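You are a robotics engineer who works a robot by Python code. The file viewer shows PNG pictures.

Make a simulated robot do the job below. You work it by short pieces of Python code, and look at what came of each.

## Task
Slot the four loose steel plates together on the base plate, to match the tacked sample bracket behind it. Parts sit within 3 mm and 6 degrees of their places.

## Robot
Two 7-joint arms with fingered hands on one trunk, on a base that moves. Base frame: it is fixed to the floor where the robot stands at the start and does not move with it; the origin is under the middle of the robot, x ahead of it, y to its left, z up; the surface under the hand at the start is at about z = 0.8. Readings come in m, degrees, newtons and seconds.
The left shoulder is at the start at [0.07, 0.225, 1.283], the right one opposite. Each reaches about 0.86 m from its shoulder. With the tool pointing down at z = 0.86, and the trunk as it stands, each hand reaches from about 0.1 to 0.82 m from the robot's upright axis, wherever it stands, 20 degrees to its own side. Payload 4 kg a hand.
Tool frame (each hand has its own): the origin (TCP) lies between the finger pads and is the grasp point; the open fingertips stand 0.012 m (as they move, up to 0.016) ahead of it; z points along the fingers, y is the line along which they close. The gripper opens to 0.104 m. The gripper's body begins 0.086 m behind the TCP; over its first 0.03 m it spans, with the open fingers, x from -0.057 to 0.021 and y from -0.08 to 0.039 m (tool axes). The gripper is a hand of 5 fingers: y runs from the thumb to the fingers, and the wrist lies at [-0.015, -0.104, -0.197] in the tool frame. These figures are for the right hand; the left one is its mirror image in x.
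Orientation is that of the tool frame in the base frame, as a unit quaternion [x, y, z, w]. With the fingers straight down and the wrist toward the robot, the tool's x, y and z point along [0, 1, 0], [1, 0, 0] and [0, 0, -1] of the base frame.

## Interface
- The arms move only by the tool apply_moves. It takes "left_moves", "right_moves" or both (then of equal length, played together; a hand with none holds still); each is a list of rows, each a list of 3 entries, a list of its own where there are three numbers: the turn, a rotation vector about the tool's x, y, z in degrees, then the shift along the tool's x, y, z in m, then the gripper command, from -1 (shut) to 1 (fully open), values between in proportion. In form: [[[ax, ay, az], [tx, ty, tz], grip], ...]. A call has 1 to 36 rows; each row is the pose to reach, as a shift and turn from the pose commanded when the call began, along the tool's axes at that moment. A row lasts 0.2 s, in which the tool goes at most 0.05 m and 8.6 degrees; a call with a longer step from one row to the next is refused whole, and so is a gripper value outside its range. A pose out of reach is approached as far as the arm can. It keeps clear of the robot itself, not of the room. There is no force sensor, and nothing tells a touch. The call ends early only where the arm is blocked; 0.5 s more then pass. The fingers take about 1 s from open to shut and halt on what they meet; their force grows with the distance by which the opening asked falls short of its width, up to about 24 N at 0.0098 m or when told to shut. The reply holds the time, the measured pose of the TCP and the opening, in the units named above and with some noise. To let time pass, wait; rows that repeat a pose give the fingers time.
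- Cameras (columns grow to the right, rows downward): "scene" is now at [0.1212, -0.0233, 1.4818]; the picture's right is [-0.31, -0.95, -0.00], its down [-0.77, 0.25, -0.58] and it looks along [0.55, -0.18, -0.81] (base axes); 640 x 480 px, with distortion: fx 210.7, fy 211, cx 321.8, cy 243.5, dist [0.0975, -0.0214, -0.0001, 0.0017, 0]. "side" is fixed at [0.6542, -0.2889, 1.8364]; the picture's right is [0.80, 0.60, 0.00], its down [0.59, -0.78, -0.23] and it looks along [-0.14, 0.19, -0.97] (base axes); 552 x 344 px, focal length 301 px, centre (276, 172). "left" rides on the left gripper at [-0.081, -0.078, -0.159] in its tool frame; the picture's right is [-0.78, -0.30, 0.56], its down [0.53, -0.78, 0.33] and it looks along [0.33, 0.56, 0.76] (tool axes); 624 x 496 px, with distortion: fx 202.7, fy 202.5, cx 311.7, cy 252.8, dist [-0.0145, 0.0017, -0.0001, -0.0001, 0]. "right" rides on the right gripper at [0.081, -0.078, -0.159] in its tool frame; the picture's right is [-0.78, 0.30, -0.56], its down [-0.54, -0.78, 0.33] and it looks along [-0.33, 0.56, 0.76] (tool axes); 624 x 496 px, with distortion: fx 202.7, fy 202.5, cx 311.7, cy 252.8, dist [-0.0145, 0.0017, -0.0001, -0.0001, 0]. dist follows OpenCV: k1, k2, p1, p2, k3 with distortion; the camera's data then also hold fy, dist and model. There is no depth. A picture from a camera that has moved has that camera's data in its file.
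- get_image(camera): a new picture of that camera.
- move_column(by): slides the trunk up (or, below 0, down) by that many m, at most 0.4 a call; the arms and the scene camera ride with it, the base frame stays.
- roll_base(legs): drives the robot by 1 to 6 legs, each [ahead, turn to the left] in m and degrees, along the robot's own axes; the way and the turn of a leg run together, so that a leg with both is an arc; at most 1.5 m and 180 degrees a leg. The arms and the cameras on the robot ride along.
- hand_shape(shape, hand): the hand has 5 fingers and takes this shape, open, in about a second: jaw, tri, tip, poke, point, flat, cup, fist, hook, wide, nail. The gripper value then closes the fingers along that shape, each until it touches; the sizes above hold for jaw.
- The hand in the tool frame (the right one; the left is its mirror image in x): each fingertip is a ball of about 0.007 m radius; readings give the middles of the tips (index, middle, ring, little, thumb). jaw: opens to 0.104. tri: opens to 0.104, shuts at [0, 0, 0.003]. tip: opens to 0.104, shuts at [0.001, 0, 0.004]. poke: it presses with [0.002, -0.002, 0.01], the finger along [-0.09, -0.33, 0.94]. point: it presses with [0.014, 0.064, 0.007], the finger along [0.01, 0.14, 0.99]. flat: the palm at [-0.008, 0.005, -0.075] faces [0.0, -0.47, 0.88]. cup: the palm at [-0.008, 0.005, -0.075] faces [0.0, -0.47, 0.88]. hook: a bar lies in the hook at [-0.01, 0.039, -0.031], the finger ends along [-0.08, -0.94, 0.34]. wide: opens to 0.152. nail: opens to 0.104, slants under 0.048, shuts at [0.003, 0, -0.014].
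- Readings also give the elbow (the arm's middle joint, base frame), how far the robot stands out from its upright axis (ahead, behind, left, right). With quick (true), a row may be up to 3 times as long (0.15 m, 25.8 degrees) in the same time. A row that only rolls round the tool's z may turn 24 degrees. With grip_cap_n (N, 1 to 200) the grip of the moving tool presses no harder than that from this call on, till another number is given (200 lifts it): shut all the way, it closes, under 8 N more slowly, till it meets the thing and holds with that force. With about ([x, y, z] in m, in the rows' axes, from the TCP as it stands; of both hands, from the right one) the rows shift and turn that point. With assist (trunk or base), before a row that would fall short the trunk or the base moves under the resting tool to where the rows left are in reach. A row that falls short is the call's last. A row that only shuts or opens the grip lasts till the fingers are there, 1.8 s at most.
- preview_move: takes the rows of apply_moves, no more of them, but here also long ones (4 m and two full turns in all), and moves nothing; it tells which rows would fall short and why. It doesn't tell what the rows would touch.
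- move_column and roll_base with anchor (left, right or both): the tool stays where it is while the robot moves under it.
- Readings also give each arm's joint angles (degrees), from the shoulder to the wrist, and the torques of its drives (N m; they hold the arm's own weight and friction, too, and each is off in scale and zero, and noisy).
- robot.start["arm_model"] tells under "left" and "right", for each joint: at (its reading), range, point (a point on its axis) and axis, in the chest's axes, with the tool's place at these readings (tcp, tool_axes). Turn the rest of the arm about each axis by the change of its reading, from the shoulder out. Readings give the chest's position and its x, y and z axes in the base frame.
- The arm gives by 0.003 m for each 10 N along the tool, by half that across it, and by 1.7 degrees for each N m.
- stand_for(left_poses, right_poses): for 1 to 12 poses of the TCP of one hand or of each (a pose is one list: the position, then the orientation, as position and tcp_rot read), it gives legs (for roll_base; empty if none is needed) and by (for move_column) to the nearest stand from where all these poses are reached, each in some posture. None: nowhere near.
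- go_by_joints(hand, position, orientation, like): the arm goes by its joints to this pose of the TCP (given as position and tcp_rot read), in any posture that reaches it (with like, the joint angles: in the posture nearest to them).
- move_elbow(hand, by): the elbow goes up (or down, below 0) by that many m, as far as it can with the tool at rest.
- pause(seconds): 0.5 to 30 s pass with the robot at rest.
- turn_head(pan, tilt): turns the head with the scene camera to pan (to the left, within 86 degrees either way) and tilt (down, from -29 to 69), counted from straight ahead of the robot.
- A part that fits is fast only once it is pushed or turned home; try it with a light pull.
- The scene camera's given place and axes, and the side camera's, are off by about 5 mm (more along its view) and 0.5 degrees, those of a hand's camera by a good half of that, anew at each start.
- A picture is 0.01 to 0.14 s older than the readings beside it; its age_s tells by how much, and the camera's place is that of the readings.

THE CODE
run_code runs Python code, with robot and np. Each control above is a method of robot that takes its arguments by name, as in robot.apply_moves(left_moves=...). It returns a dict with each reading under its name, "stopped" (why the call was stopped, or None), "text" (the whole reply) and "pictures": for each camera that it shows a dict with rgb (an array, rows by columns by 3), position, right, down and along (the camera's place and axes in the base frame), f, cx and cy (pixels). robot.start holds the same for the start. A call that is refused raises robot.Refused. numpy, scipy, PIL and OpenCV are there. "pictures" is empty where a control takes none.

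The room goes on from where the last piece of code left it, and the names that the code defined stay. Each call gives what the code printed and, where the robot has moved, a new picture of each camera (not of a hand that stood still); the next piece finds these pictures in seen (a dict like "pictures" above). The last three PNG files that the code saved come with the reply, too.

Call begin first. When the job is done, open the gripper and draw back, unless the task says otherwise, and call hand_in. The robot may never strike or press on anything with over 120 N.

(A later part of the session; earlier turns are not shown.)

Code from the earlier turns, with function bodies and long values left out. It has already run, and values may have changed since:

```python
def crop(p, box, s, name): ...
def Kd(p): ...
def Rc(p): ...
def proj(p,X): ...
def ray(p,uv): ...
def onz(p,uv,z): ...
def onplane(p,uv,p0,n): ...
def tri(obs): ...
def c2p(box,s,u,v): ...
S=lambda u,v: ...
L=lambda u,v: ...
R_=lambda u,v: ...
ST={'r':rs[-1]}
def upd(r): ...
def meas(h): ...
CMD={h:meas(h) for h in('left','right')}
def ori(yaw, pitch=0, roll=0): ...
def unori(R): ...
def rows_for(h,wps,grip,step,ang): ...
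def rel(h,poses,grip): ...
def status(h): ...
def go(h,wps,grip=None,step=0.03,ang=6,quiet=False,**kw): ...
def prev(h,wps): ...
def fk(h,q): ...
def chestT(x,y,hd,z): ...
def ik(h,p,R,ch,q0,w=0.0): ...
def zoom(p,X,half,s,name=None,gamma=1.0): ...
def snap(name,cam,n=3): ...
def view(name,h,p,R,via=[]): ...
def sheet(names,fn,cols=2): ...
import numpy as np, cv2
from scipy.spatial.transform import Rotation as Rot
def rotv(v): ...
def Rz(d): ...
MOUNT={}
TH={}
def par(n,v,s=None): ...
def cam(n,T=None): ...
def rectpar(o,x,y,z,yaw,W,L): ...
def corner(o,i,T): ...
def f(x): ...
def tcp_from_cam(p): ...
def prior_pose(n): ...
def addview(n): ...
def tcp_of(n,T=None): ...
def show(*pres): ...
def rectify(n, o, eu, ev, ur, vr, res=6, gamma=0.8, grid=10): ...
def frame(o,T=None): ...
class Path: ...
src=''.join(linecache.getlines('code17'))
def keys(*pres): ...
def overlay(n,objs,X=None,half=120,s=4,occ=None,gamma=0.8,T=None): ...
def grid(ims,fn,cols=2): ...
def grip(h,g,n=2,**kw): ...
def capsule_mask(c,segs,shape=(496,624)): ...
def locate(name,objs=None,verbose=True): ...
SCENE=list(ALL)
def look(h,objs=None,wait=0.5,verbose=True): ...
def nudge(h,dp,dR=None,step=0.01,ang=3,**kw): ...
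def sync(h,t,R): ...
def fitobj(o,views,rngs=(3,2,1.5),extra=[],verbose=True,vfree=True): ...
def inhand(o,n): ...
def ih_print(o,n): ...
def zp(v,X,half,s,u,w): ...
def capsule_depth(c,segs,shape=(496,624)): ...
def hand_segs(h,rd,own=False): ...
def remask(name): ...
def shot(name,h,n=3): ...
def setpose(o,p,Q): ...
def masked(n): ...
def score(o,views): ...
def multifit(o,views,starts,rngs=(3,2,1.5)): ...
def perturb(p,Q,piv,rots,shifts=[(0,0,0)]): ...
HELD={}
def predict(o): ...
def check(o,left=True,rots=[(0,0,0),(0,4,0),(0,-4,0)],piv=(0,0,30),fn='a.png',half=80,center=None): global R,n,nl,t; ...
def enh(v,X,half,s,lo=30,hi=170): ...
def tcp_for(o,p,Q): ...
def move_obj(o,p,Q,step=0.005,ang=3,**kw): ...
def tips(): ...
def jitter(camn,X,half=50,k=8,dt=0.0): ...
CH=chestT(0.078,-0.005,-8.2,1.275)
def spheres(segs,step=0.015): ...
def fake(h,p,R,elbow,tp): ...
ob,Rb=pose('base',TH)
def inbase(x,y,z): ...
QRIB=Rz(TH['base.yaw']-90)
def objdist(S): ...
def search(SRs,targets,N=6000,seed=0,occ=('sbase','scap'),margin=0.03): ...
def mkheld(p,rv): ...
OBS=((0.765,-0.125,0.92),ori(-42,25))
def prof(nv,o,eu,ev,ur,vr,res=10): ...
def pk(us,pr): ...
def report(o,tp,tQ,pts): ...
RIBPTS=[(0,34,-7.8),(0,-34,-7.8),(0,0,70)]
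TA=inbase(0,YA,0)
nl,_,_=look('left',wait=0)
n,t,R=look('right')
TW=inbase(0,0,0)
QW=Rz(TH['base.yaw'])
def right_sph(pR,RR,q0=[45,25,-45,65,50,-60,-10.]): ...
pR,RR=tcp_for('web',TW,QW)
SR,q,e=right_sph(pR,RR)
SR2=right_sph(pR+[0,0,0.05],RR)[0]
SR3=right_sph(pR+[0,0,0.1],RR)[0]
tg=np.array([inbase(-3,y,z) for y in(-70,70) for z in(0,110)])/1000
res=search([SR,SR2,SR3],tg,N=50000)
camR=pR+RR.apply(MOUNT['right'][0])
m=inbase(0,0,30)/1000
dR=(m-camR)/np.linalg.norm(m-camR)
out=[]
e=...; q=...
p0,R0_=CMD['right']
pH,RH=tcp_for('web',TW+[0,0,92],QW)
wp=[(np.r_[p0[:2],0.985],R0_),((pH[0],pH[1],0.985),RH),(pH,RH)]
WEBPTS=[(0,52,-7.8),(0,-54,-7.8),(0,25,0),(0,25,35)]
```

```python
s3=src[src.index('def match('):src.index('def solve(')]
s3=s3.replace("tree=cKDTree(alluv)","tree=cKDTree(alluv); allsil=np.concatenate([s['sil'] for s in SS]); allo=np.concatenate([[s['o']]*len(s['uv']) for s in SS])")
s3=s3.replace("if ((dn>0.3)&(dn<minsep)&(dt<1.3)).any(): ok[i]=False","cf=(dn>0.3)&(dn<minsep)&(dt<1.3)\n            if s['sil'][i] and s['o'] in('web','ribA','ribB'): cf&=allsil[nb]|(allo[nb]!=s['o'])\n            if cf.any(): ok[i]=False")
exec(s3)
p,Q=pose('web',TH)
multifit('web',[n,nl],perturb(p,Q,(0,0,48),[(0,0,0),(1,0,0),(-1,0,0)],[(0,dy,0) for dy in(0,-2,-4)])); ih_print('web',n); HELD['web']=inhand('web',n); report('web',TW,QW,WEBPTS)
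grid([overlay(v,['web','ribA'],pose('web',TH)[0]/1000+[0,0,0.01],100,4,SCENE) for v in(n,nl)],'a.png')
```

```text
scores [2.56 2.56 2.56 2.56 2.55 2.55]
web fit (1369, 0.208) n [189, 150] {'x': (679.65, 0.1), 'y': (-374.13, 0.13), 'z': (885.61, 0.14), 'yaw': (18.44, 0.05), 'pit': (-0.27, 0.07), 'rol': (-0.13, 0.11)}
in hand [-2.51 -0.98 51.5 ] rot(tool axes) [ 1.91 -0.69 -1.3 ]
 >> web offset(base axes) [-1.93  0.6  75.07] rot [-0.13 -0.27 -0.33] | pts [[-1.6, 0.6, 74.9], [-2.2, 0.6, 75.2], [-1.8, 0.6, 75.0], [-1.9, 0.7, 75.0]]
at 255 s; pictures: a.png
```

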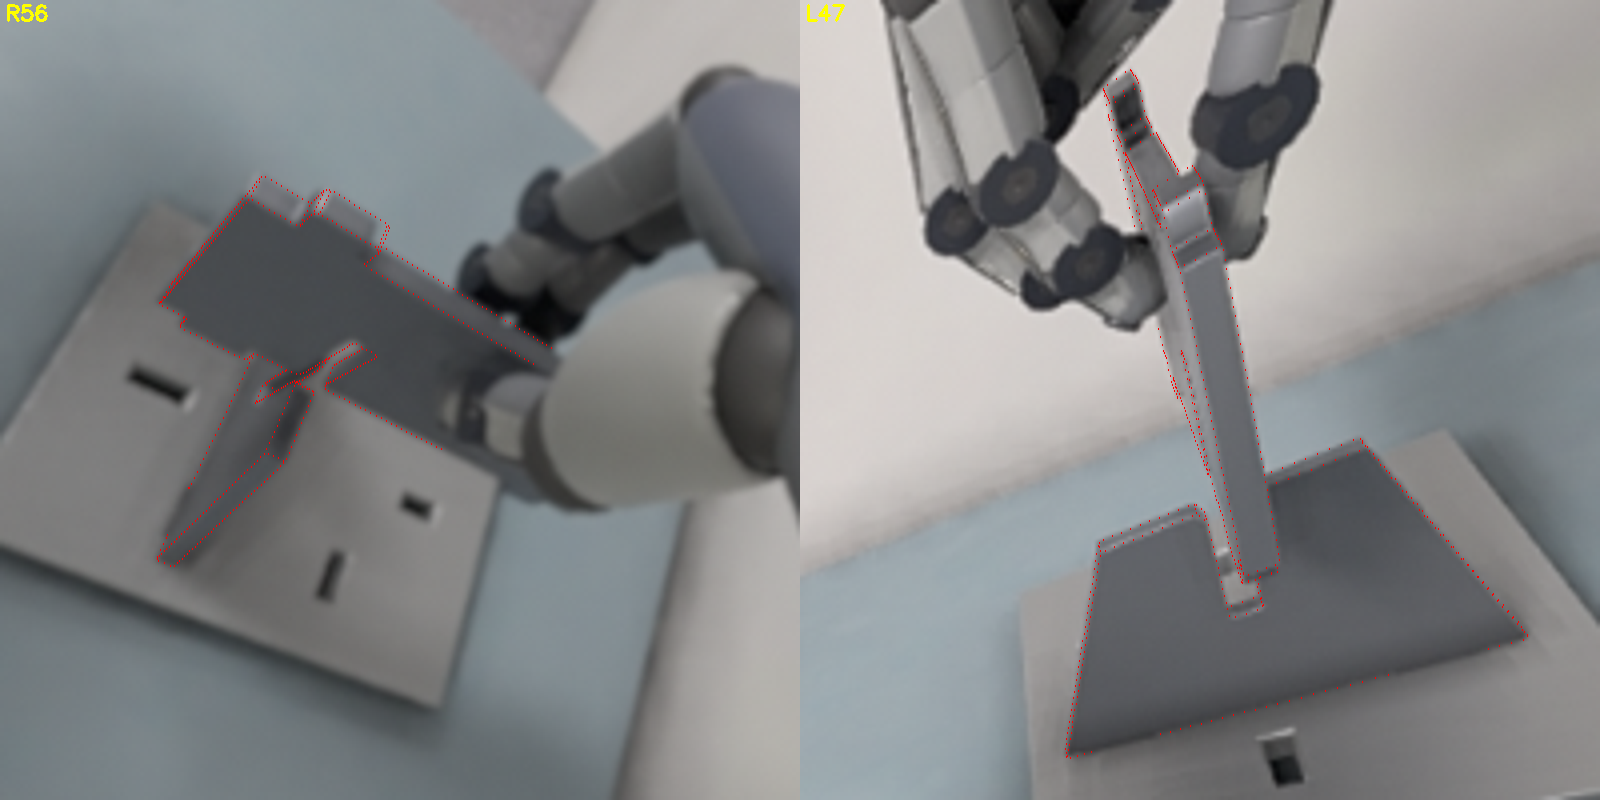

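```python
def chk(o,tp,tQ,pts,**kw):
    global n,nl,t,R
    n,t,R=look('right',verbose=False); nl,_,_=look('left',wait=0,verbose=False)
    pl,Ql=HELD[o]; p=t*1000+R.apply(pl); Q=R.as_matrix()@Ql
    multifit(o,[n,nl],perturb(p,Q,(0,0,48),kw.get('rots',[(0,0,0),(0,0,1.5),(0,0,-1.5)]),kw.get('shifts',[(0,0,0),(0,2,0),(0,-2,0)])))
    ih_print(o,n); HELD[o]=inhand(o,n); tips(); e=report(o,tp,tQ,pts)
    grid([overlay(v,kw.get('draw',[o]),pose(o,TH)[0]/1000+[0,0,kw.get('dz',0.02)],kw.get('half',100),4,SCENE) for v in(n,nl)],'a.png'); return e
sync('right',t,R)
go('right',[tcp_for('web',TW+[0,0,73],QW)],step=0.001,ang=2,grip_cap_n=12.5)
chk('web',TW,QW,WEBPTS,draw=['web','ribA'])
```

```text
right p=[ 0.6792 -0.3723  0.9355] ypr=[17.23  1.61  0.9 ] err_mm=[-1.2  0.2  0.4] w=0.0001 q=[67.7, 51.1, -81.1, 79.2, 76.0, -40.2, 4.2] elbow=[0.2872, -0.5061, 1.1929] chest=[0.0782, -0.0052, 1.2756]
scores [2.38 2.37 2.37 2.37 2.36 2.36]
web fit (1329, 0.215) n [190, 157] {'x': (681.59, 0.1), 'y': (-374.1, 0.14), 'z': (883.59, 0.15), 'yaw': (19.06, 0.05), 'pit': (-0.59, 0.07), 'rol': (0.98, 0.12)}
in hand [-1.63 -0.42 51.68] rot(tool axes) [ 1.18  0.06 -1.88]
tips [[8.6, 7.0, 3.2], [-10.5, 8.8, 3.8], [-25.2, -4.0, -66.2], [-37.3, -5.9, -70.8], [-0.6, -7.6, 3.1]] 0.0001 t 256.4
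 >> web offset(base axes) [-0.08  0.   73.05] rot [ 0.98 -0.59  0.3 ] | pts [[-0.3, 0.1, 73.9], [0.3, 0.1, 72.1], [-0.2, -0.0, 73.5], [-0.6, -0.6, 73.5]]
at 256 s; pictures: scene, side, a.png
```

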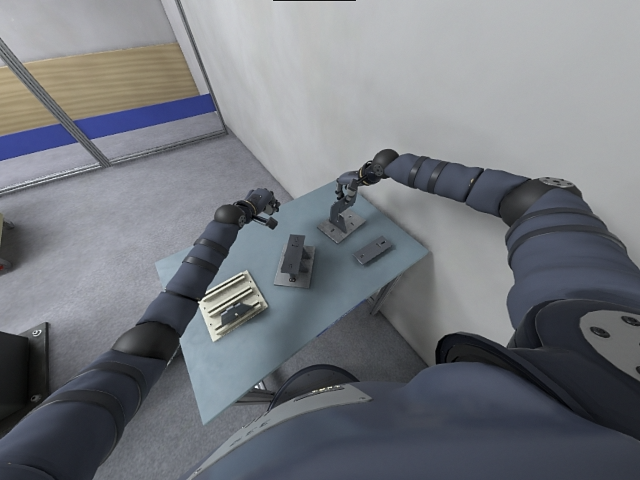

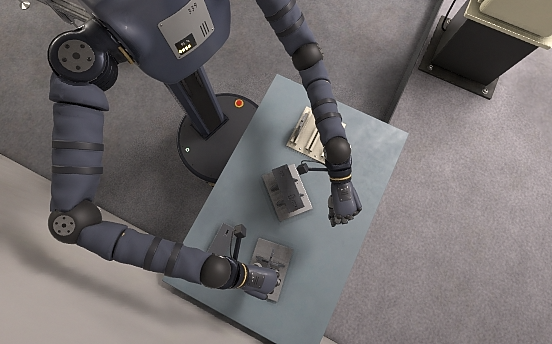

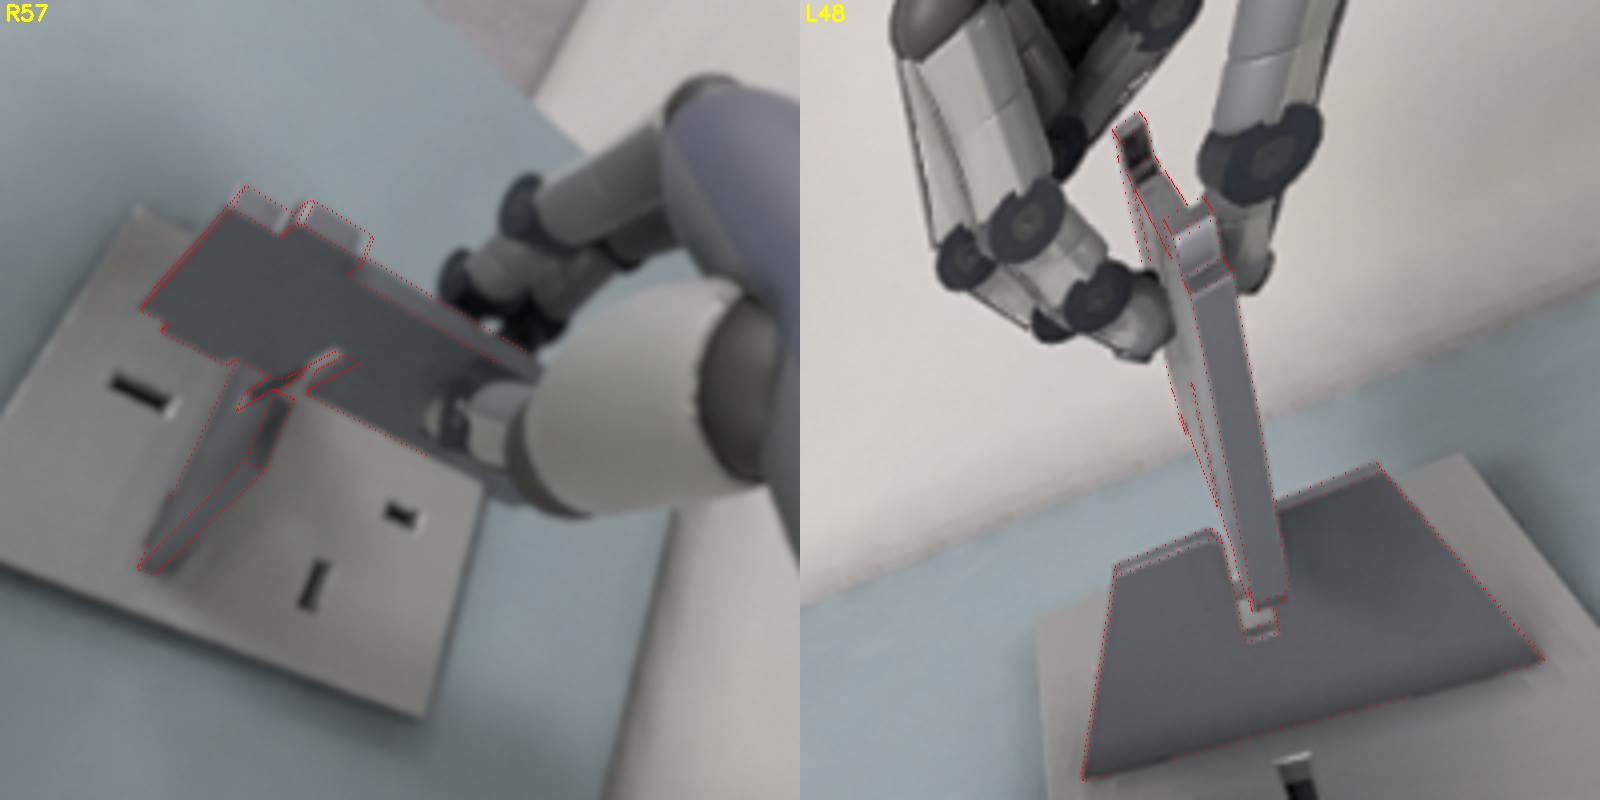

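```python
nudge('right',[0,0,-0.016],step=0.003)
e,rv=chk('web',TW,QW,WEBPTS,draw=['web','ribA'])
if abs(e[:2]).max()<2.0:
    sync('right',t,R)
    go('right',[tcp_for('web',TW+[0,0,e[2]-4],QW),tcp_for('web',TW+[0,0,40],QW)],step=0.003,ang=2)
    e,rv=chk('web',TW,QW,WEBPTS,draw=['web','ribA'])
```

```text
right p=[ 0.6805 -0.3733  0.9182] ypr=[17.23  1.61  0.9 ] err_mm=[ 0.1 -0.8 -0.9] w=0.0001 q=[66.0, 50.3, -81.1, 77.5, 75.9, -38.5, 3.2] elbow=[0.2864, -0.5047, 1.1849] chest=[0.0784, -0.0053, 1.2756]
scores [2.37 2.36 2.36 2.35 2.35 2.35]
web fit (1313, 0.211) n [183, 172] {'x': (681.53, 0.09), 'y': (-375.11, 0.13), 'z': (867.32, 0.15), 'yaw': (19.06, 0.05), 'pit': (-0.98, 0.07), 'rol': (0.68, 0.12)}
in hand [-1.8  -0.17 51.58] rot(tool axes) [ 0.76 -0.26 -1.87]
tips [[8.6, 7.0, 3.2], [-10.5, 8.8, 3.8], [-25.2, -4.0, -66.2], [-37.3, -5.9, -70.8], [-0.6, -7.6, 3.1]] 0.0001 t 258.4
 >> web offset(base axes) [-0.46 -0.94 56.77] rot [ 0.69 -0.97  0.3 ] | pts [[-0.6, -0.8, 57.4], [-0.0, -0.8, 56.1], [-0.6, -0.9, 57.1], [-1.2, -1.4, 57.1]]
right p=[ 0.6812 -0.3707  0.9034] ypr=[17.15  0.73 -0.03] err_mm=[0.5 2.  1.3] w=0.0001 q=[65.1, 48.7, -81.7, 76.1, 74.0, -38.1, 4.1] elbow=[0.2949, -0.5005, 1.1795] chest=[0.0784, -0.0052, 1.2756]
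scores [2.31 2.3  2.3  2.3  2.29 2.29]
web fit (1252, 0.194) n [180, 133] {'x': (681.49, 0.11), 'y': (-371.95, 0.14), 'z': (851.66, 0.16), 'yaw': (19.21, 0.06), 'pit': (-0.19, 0.08), 'rol': (0.4, 0.13)}
in hand [-1.41 -0.11 51.41] rot(tool axes) [ 0.61  0.26 -2.07]
tips [[8.6, 7.0, 3.2], [-10.5, 8.8, 3.8], [-25.2, -4.0, -66.2], [-37.3, -5.9, -70.8], [-0.6, -7.6, 3.1]] 0.0001 t 260.6
 >> web offset(base axes) [ 0.52  2.08 41.11] rot [ 0.4  -0.18  0.45] | pts [[0.1, 2.1, 41.5], [1.0, 2.1, 40.7], [0.3, 2.1, 41.3], [0.2, 1.8, 41.3]]
at 261 s; pictures: scene, right, side, a.png
```

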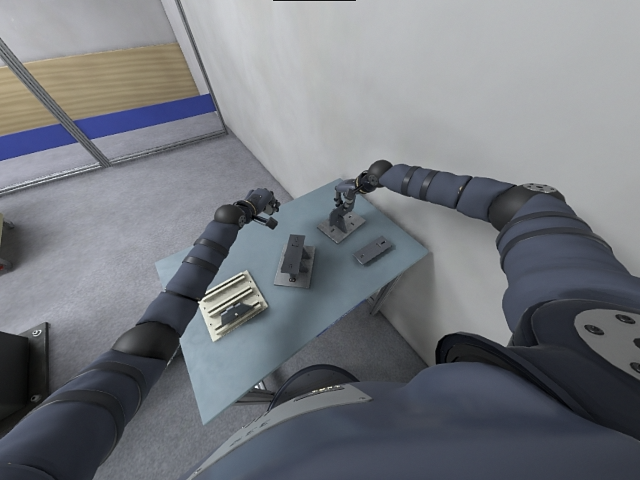

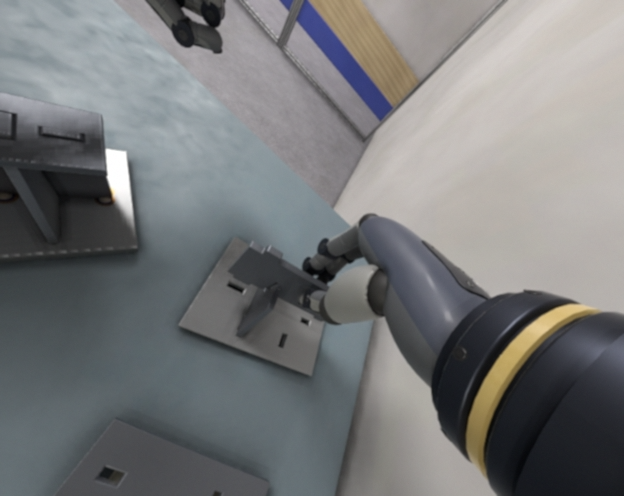

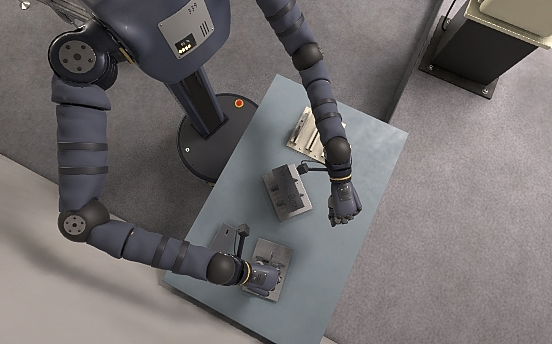

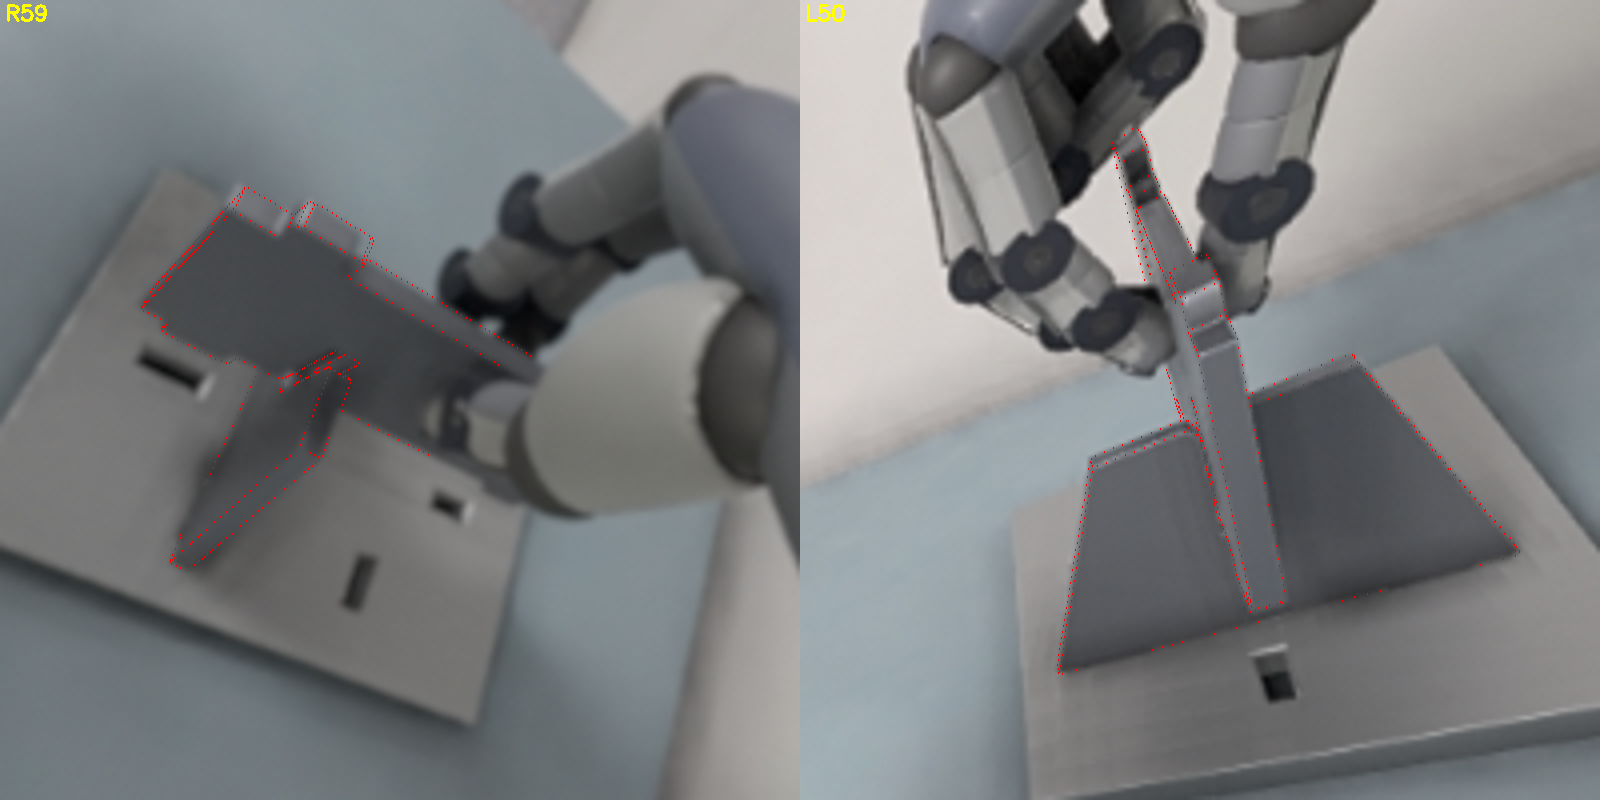

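```python
nudge('right',Rb@np.array([-0.0004,-0.0022,-0.002]),dR=Rot.from_euler('z',-0.4,degrees=True),step=0.001)
e,rv=chk('web',TW,QW,WEBPTS,draw=['web','ribA'])
```

```text
right p=[ 0.681  -0.3732  0.9008] ypr=[16.83  0.92  0.11] err_mm=[-0.1  1.7  0.7] w=0.0001 q=[66.1, 48.9, -83.4, 75.9, 74.7, -37.3, 4.7] elbow=[0.296, -0.4999, 1.1829] chest=[0.0789, -0.0048, 1.2755]
scores [2.44 2.43 2.43 2.43 2.43 2.43]
web fit (1261, 0.204) n [183, 125] {'x': (681.92, 0.11), 'y': (-374.67, 0.14), 'z': (849.35, 0.17), 'yaw': (18.23, 0.06), 'pit': (-0.8, 0.08), 'rol': (0.5, 0.13)}
in hand [-1.3   0.51 51.65] rot(tool axes) [ 0.03  0.3  -1.58]
tips [[9.1, 8.8, 4.0], [-10.5, 8.8, 3.8], [-25.2, -4.0, -66.2], [-37.3, -5.9, -70.8], [-0.6, -7.6, 3.1]] 0.0001 t 262.1
 >> web offset(base axes) [ 0.05 -0.64 38.81] rot [ 0.5  -0.8  -0.53] | pts [[0.6, -0.6, 39.3], [-0.3, -0.6, 38.3], [0.3, -0.6, 39.0], [-0.2, -0.9, 39.0]]
at 262 s; pictures: scene, right, side, a.png
```

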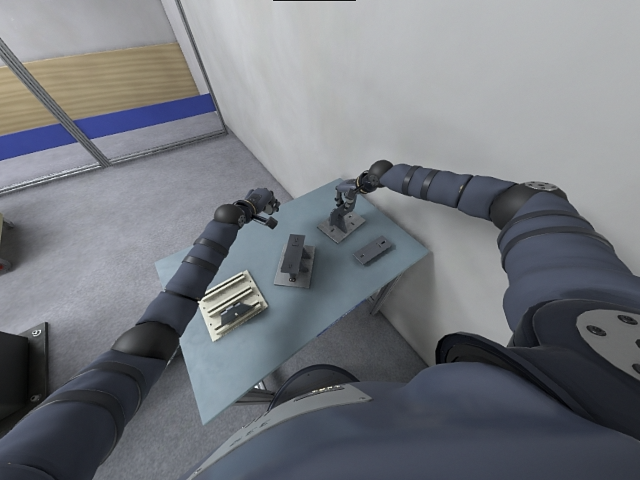

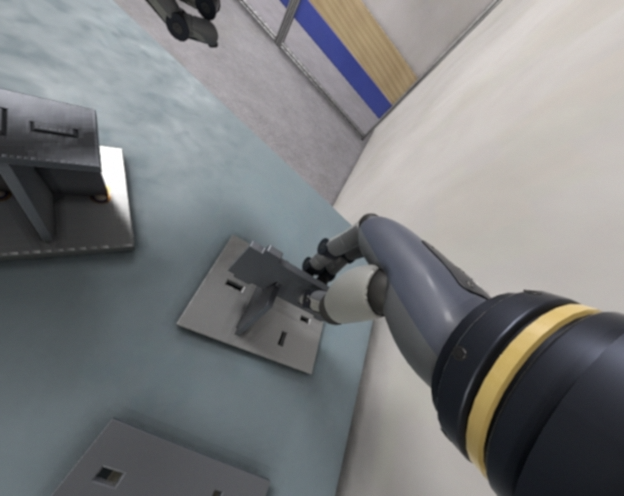

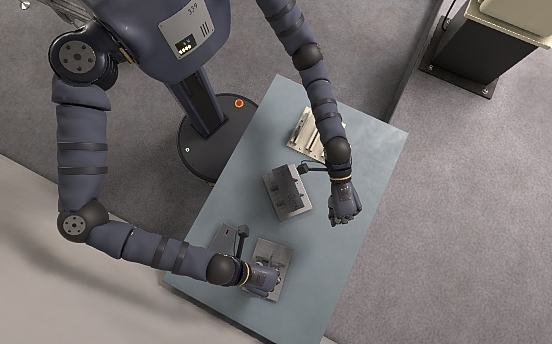

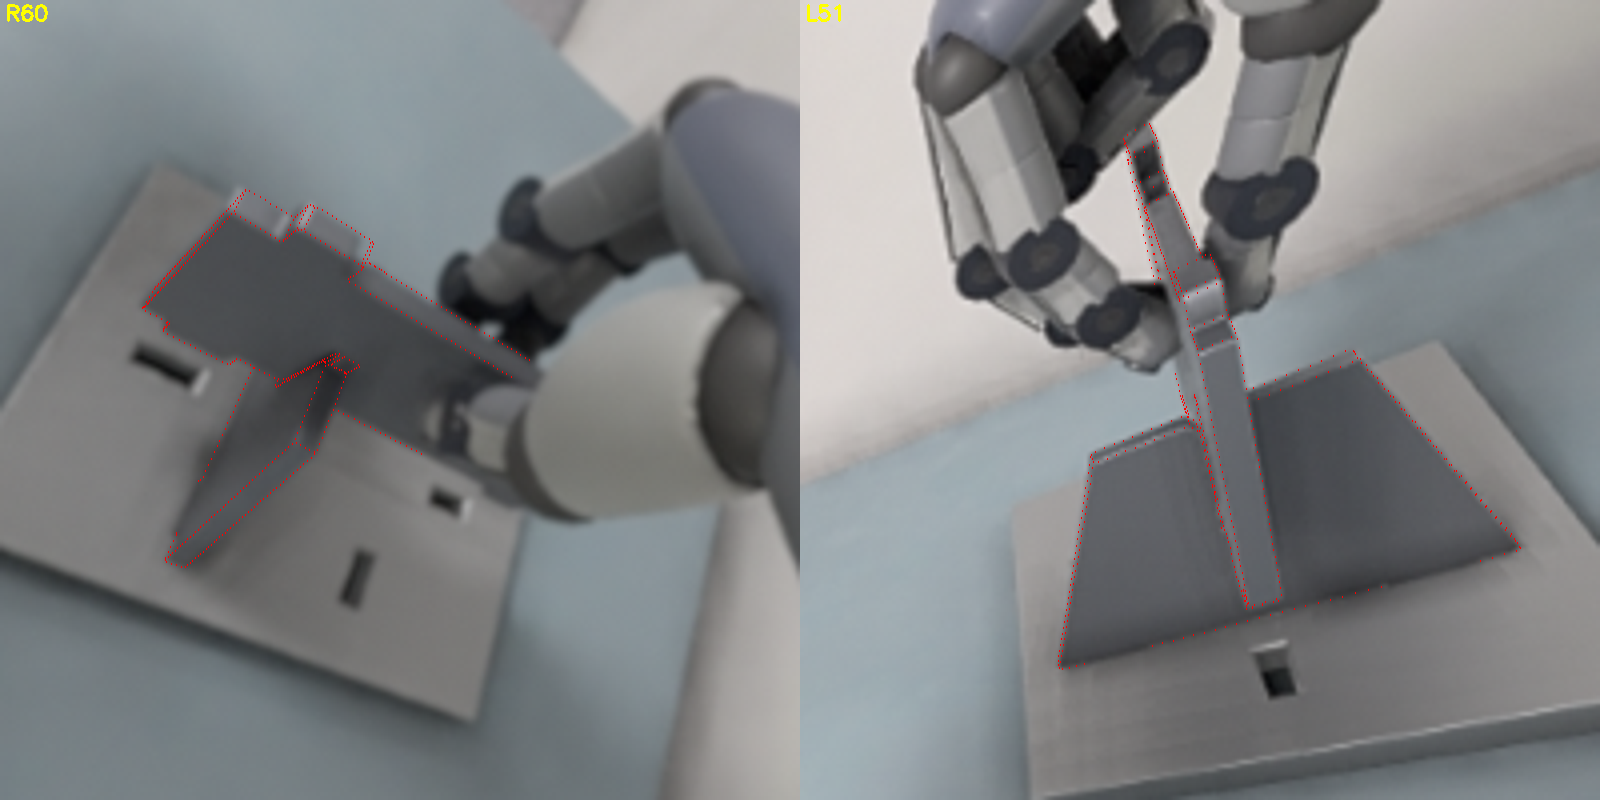

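```python
nudge('right',Rb@np.array([0.0,0.0003,-0.010]),step=0.002)
e,rv=chk('web',TW,QW,WEBPTS,draw=['web','ribA'])
fitobj('ribA',[n,nl],vfree=False); report('ribA',TA,QRIB,RIBPTS)
```

```text
right p=[ 0.6798 -0.3735  0.8917] ypr=[16.67  0.78  0.3 ] err_mm=[-1.2  1.2  1.6] w=0.0 q=[65.1, 48.3, -83.4, 74.7, 74.5, -36.3, 4.2] elbow=[0.2949, -0.4959, 1.1754] chest=[0.0788, -0.0048, 1.2755]
scores [2.45 2.45 2.45 2.45 2.44 2.44]
web fit (1257, 0.197) n [171, 127] {'x': (681.84, 0.11), 'y': (-375.01, 0.13), 'z': (838.59, 0.18), 'yaw': (18.76, 0.06), 'pit': (0.2, 0.09), 'rol': (-0.69, 0.14)}
in hand [-1.61 -0.06 52.54] rot(tool axes) [ 0.97 -0.87 -2.12]
tips [[9.1, 8.8, 4.0], [-8.2, 8.0, 4.5], [-25.2, -4.0, -66.2], [-37.3, -5.9, -70.8], [0.6, -7.3, 3.5]] 0.0 t 264.1
 >> web offset(base axes) [-0.13 -0.94 28.05] rot [-0.69  0.2  -0.  ] | pts [[-0.2, -1.0, 27.4], [-0.2, -1.0, 28.7], [-0.1, -0.9, 27.7], [-0.0, -0.5, 27.7]]
ribA fit (206, 0.215) n [105, 101] {'x': (673.85, 0.11), 'y': (-350.7, 0.21), 'z': (810.33, 0.15), 'yaw': (-71.52, 0.28), 'pit': (0.06, 0.18), 'rol': (0.17, 0.16)}
 >> ribA offset(base axes) [ 0.12 -0.2  -0.21] rot [ 0.06 -0.17 -0.28] | pts [[0.1, -0.4, -0.1], [0.1, -0.0, -0.3], [-0.1, -0.3, -0.2]]
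at 264 s; pictures: scene, right, side, a.png
```

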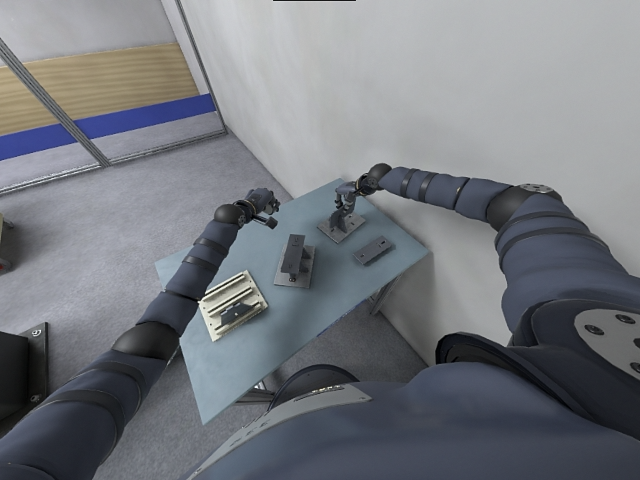

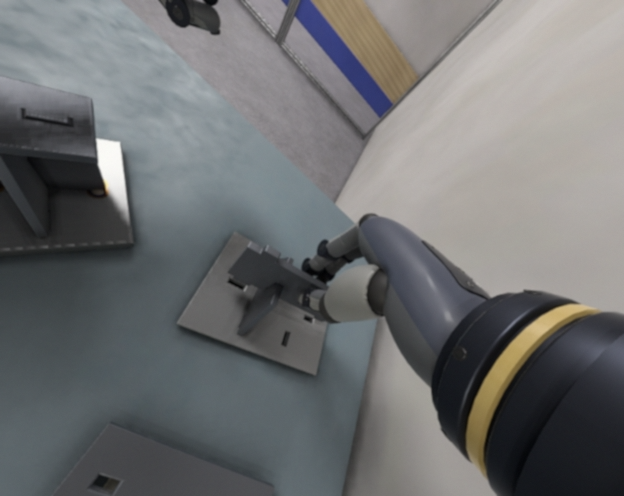

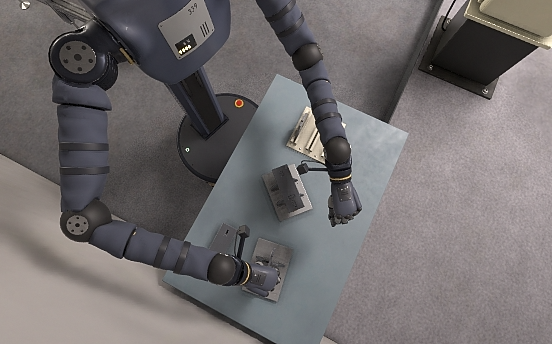

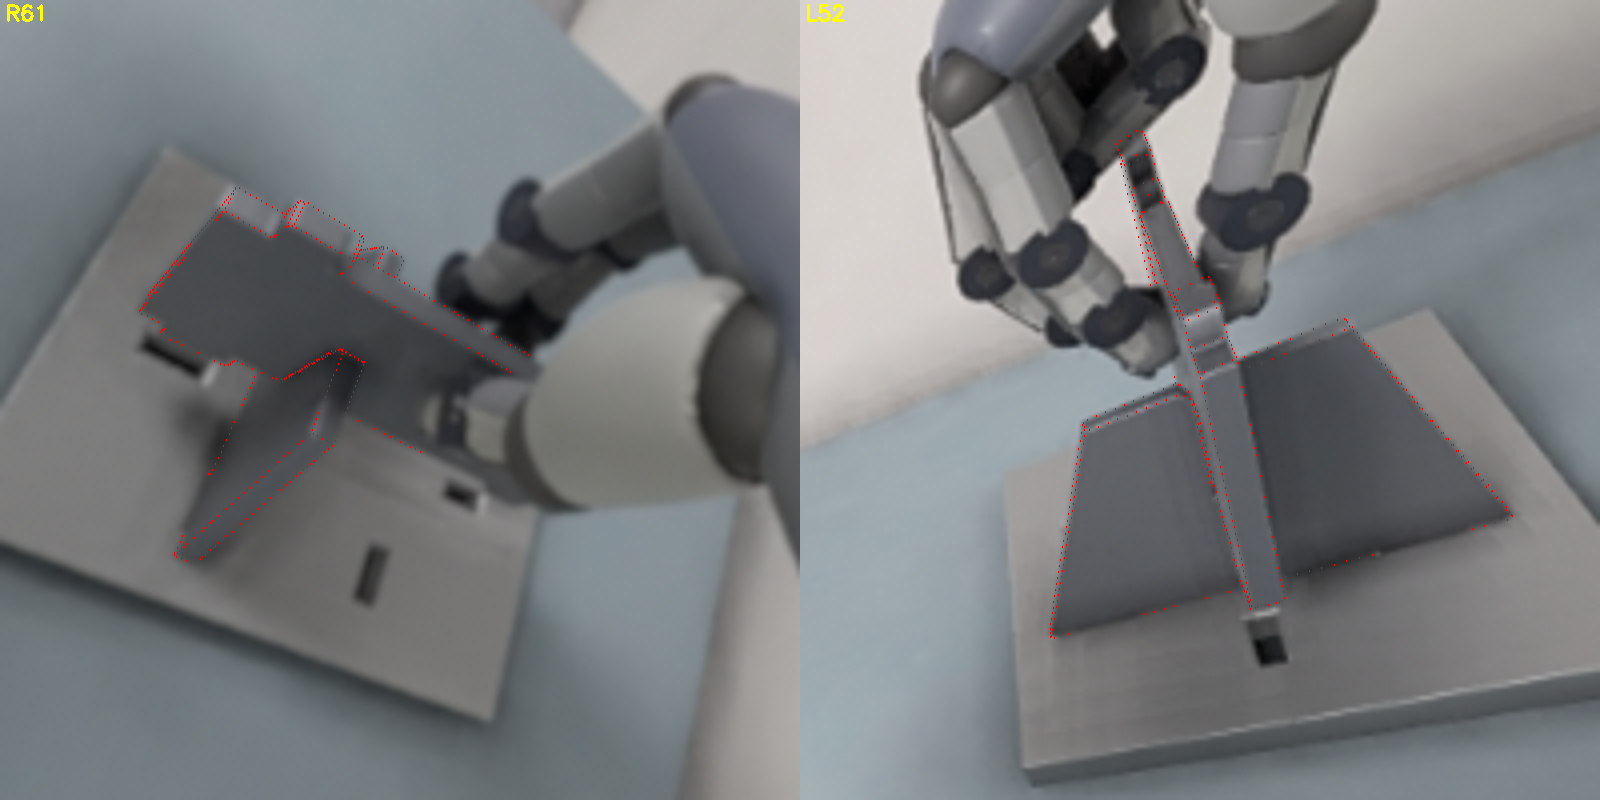

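```python
nudge('right',Rb@np.array([0.0002,0.0005,-0.017]),step=0.003)
e,rv=chk('web',TW,QW,WEBPTS,draw=['web','ribA'])
```

```text
right p=[ 0.6806 -0.3722  0.8738] ypr=[16.67  0.66  0.07] err_mm=[-0.4  1.9  0.7] w=0.0 q=[63.5, 47.0, -83.5, 72.6, 74.4, -34.6, 3.3] elbow=[0.2973, -0.4929, 1.1712] chest=[0.0787, -0.0049, 1.2755]
scores [2.34 2.34 2.34 2.34 2.34 2.33]
web fit (1231, 0.226) n [158, 137] {'x': (682.25, 0.13), 'y': (-374.5, 0.13), 'z': (821.41, 0.19), 'yaw': (19.69, 0.07), 'pit': (0.21, 0.1), 'rol': (-0.84, 0.16)}
in hand [-1.89 -0.19 52.17] rot(tool axes) [ 0.94 -1.03 -3.08]
tips [[9.0, 7.1, 4.1], [-8.2, 8.0, 4.5], [-25.2, -4.0, -66.2], [-37.3, -5.9, -70.8], [-0.2, -7.4, 3.6]] 0.0 t 266.3
 >> web offset(base axes) [ 0.41 -0.58 10.87] rot [-0.84  0.2   0.93] | pts [[-0.5, -0.7, 10.1], [1.3, -0.7, 11.7], [0.0, -0.6, 10.5], [0.1, -0.1, 10.5]]
at 266 s; pictures: scene, right, side, a.png
```

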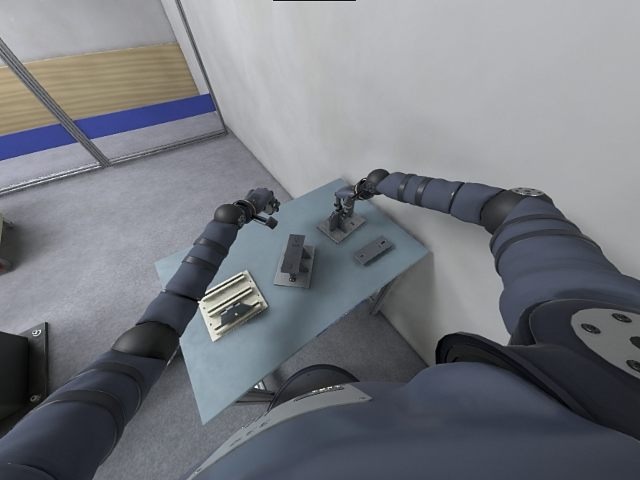

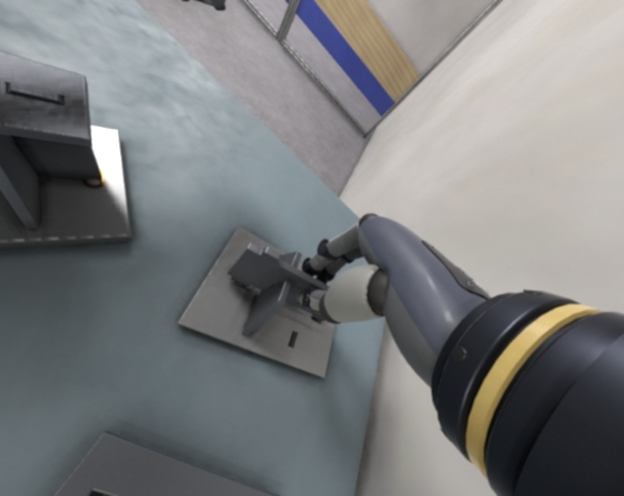

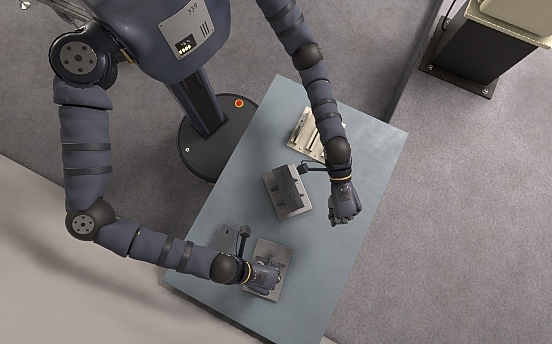

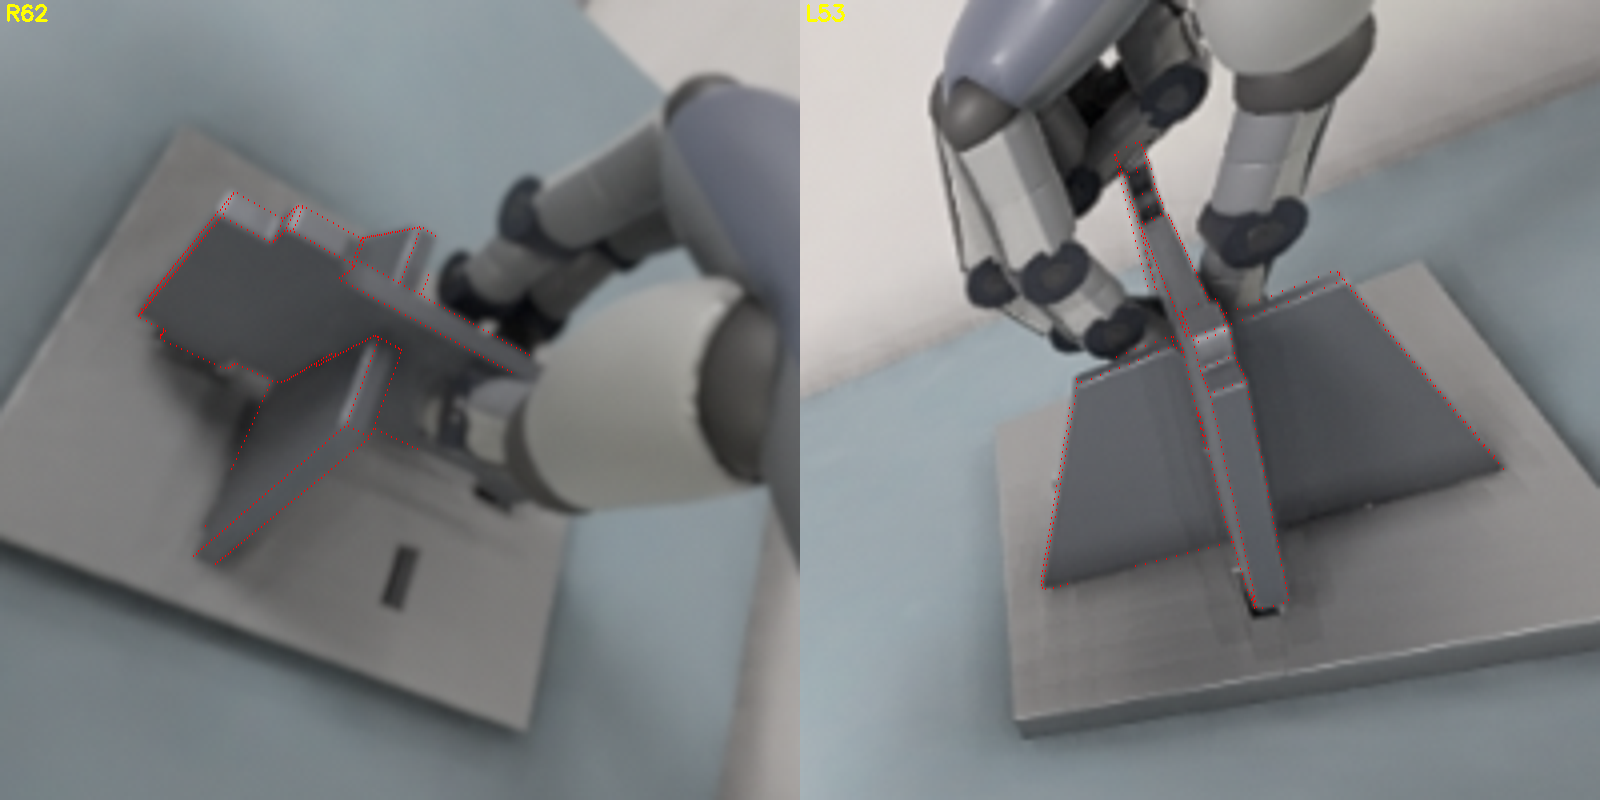

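```python
p0,R0_=CMD['right']; Rn=Rot.from_euler('z',-0.7,degrees=True)*R0_; d=Rb@np.array([-0.0003,0.0003,0])
go('right',[(p0+d+[0,0,-0.001],Rn),(p0+d+[0,0,-0.007],Rn)],step=0.0015)
e,rv=chk('web',TW,QW,WEBPTS,draw=['web','ribA'])
```

```text
right p=[ 0.6801 -0.3732  0.8671] ypr=[16.1   0.69  0.23] err_mm=[-0.5  0.7  1. ] w=0.0 q=[62.8, 46.6, -83.5, 71.9, 73.9, -33.9, 3.8] elbow=[0.2969, -0.4943, 1.1646] chest=[0.0788, -0.005, 1.2755]
scores [2.36 2.36 2.35 2.35 2.35 2.35]
web fit (1299, 0.224) n [166, 130] {'x': (681.75, 0.13), 'y': (-375.12, 0.13), 'z': (814.21, 0.19), 'yaw': (18.74, 0.07), 'pit': (0.1, 0.1), 'rol': (-0.71, 0.16)}
in hand [-1.76 -0.12 52.37] rot(tool axes) [ 0.82 -0.95 -2.64]
tips [[9.0, 7.1, 4.1], [-8.2, 8.0, 4.5], [-25.2, -4.0, -66.2], [-37.3, -5.9, -70.8], [-0.2, -7.4, 3.6]] 0.0 t 268.0
 >> web offset(base axes) [-0.26 -1.01  3.67] rot [-0.71  0.1  -0.02] | pts [[-0.3, -1.1, 3.0], [-0.3, -1.1, 4.3], [-0.2, -1.0, 3.4], [-0.2, -0.6, 3.4]]
at 268 s; pictures: scene, right, side, a.png
```

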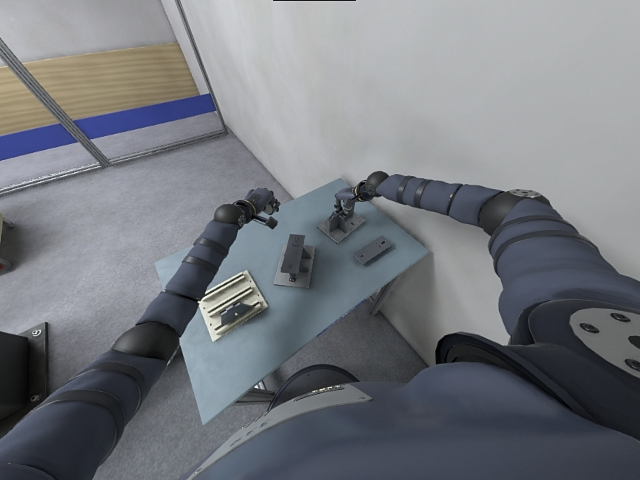

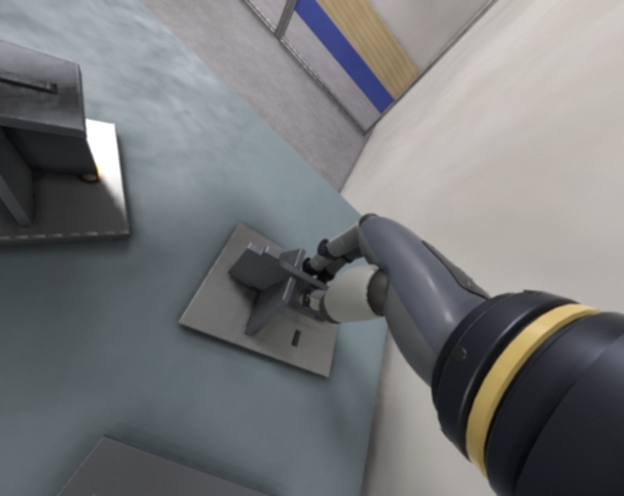

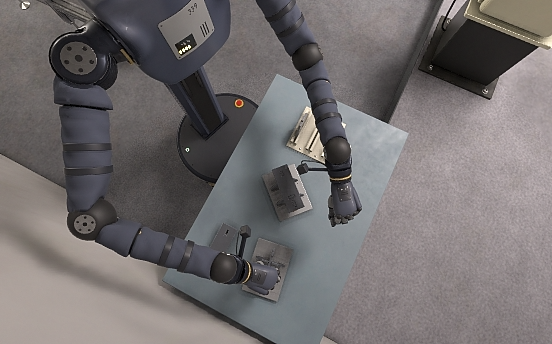

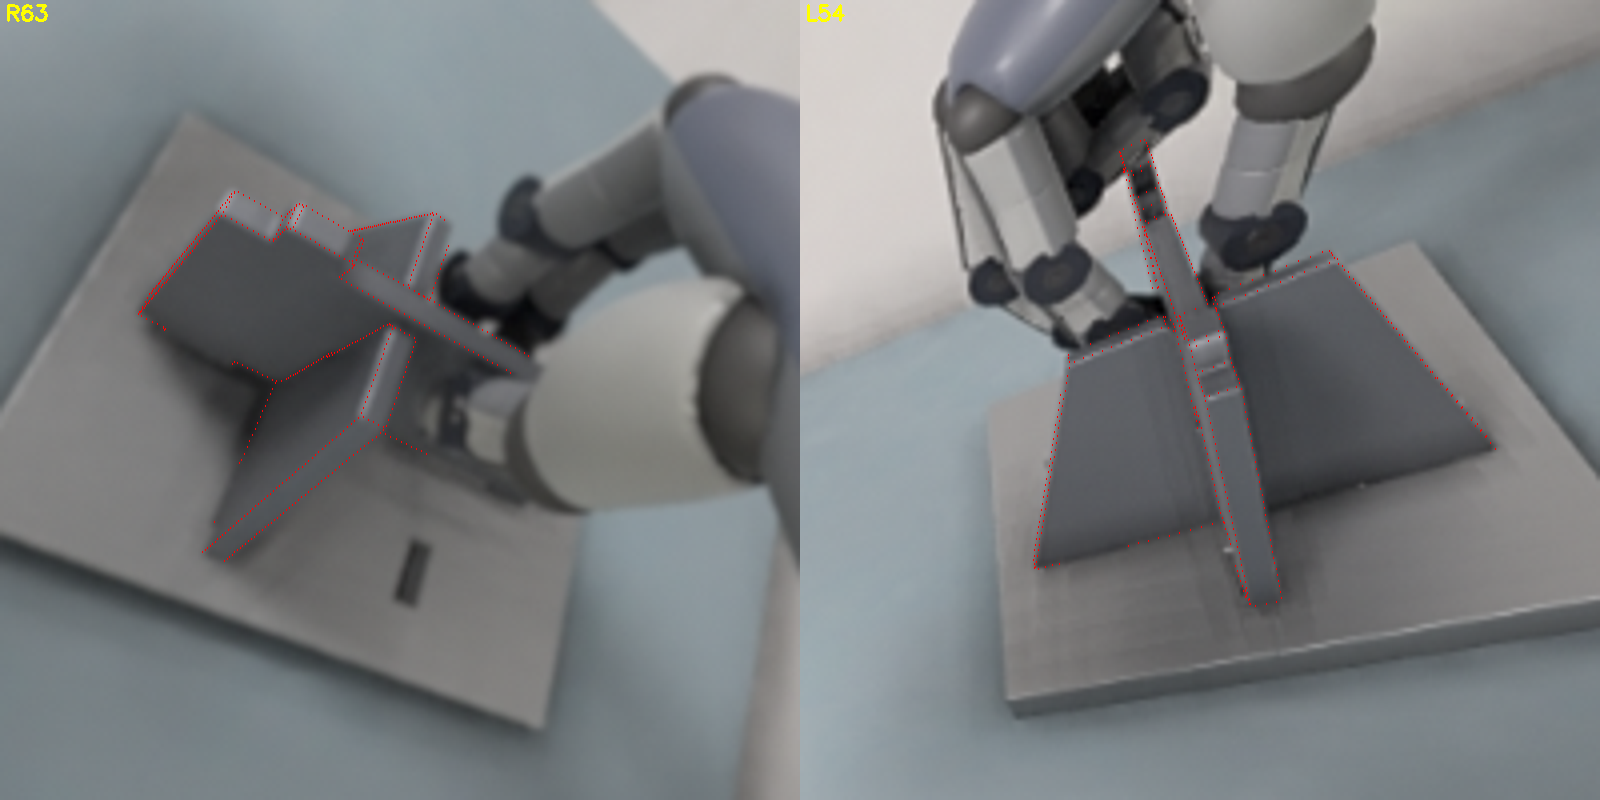

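```python
nudge('right',Rb@np.array([0.0002,0.0003,-0.005]),step=0.0015)
e,rv=chk('web',TW,QW,WEBPTS,draw=['web','ribA'])
```

```text
right p=[ 0.6802 -0.3735  0.8621] ypr=[16.26  0.83  0.05] err_mm=[-0.5  0.1  1. ] w=0.0 q=[62.4, 46.5, -83.4, 71.6, 73.7, -33.4, 3.6] elbow=[0.2991, -0.4923, 1.1666] chest=[0.0787, -0.0049, 1.2756]
scores [2.33 2.32 2.31 2.31 2.31 2.31]
web fit (1288, 0.217) n [161, 133] {'x': (681.71, 0.12), 'y': (-375.07, 0.13), 'z': (810.82, 0.19), 'yaw': (18.77, 0.07), 'pit': (-0.22, 0.09), 'rol': (-0.23, 0.16)}
in hand [-1.58  0.04 52.04] rot(tool axes) [ 0.62 -0.42 -2.62]
tips [[9.0, 7.1, 4.1], [-8.2, 8.0, 4.5], [-25.2, -4.0, -66.2], [-37.3, -5.9, -70.8], [-0.2, -7.4, 3.6]] 0.0 t 269.4
 >> web offset(base axes) [-0.28 -0.95  0.27] rot [-0.23 -0.22  0.01] | pts [[-0.3, -1.0, 0.1], [-0.2, -1.0, 0.5], [-0.3, -1.0, 0.2], [-0.4, -0.8, 0.2]]
at 269 s; pictures: scene, right, side, a.png
```

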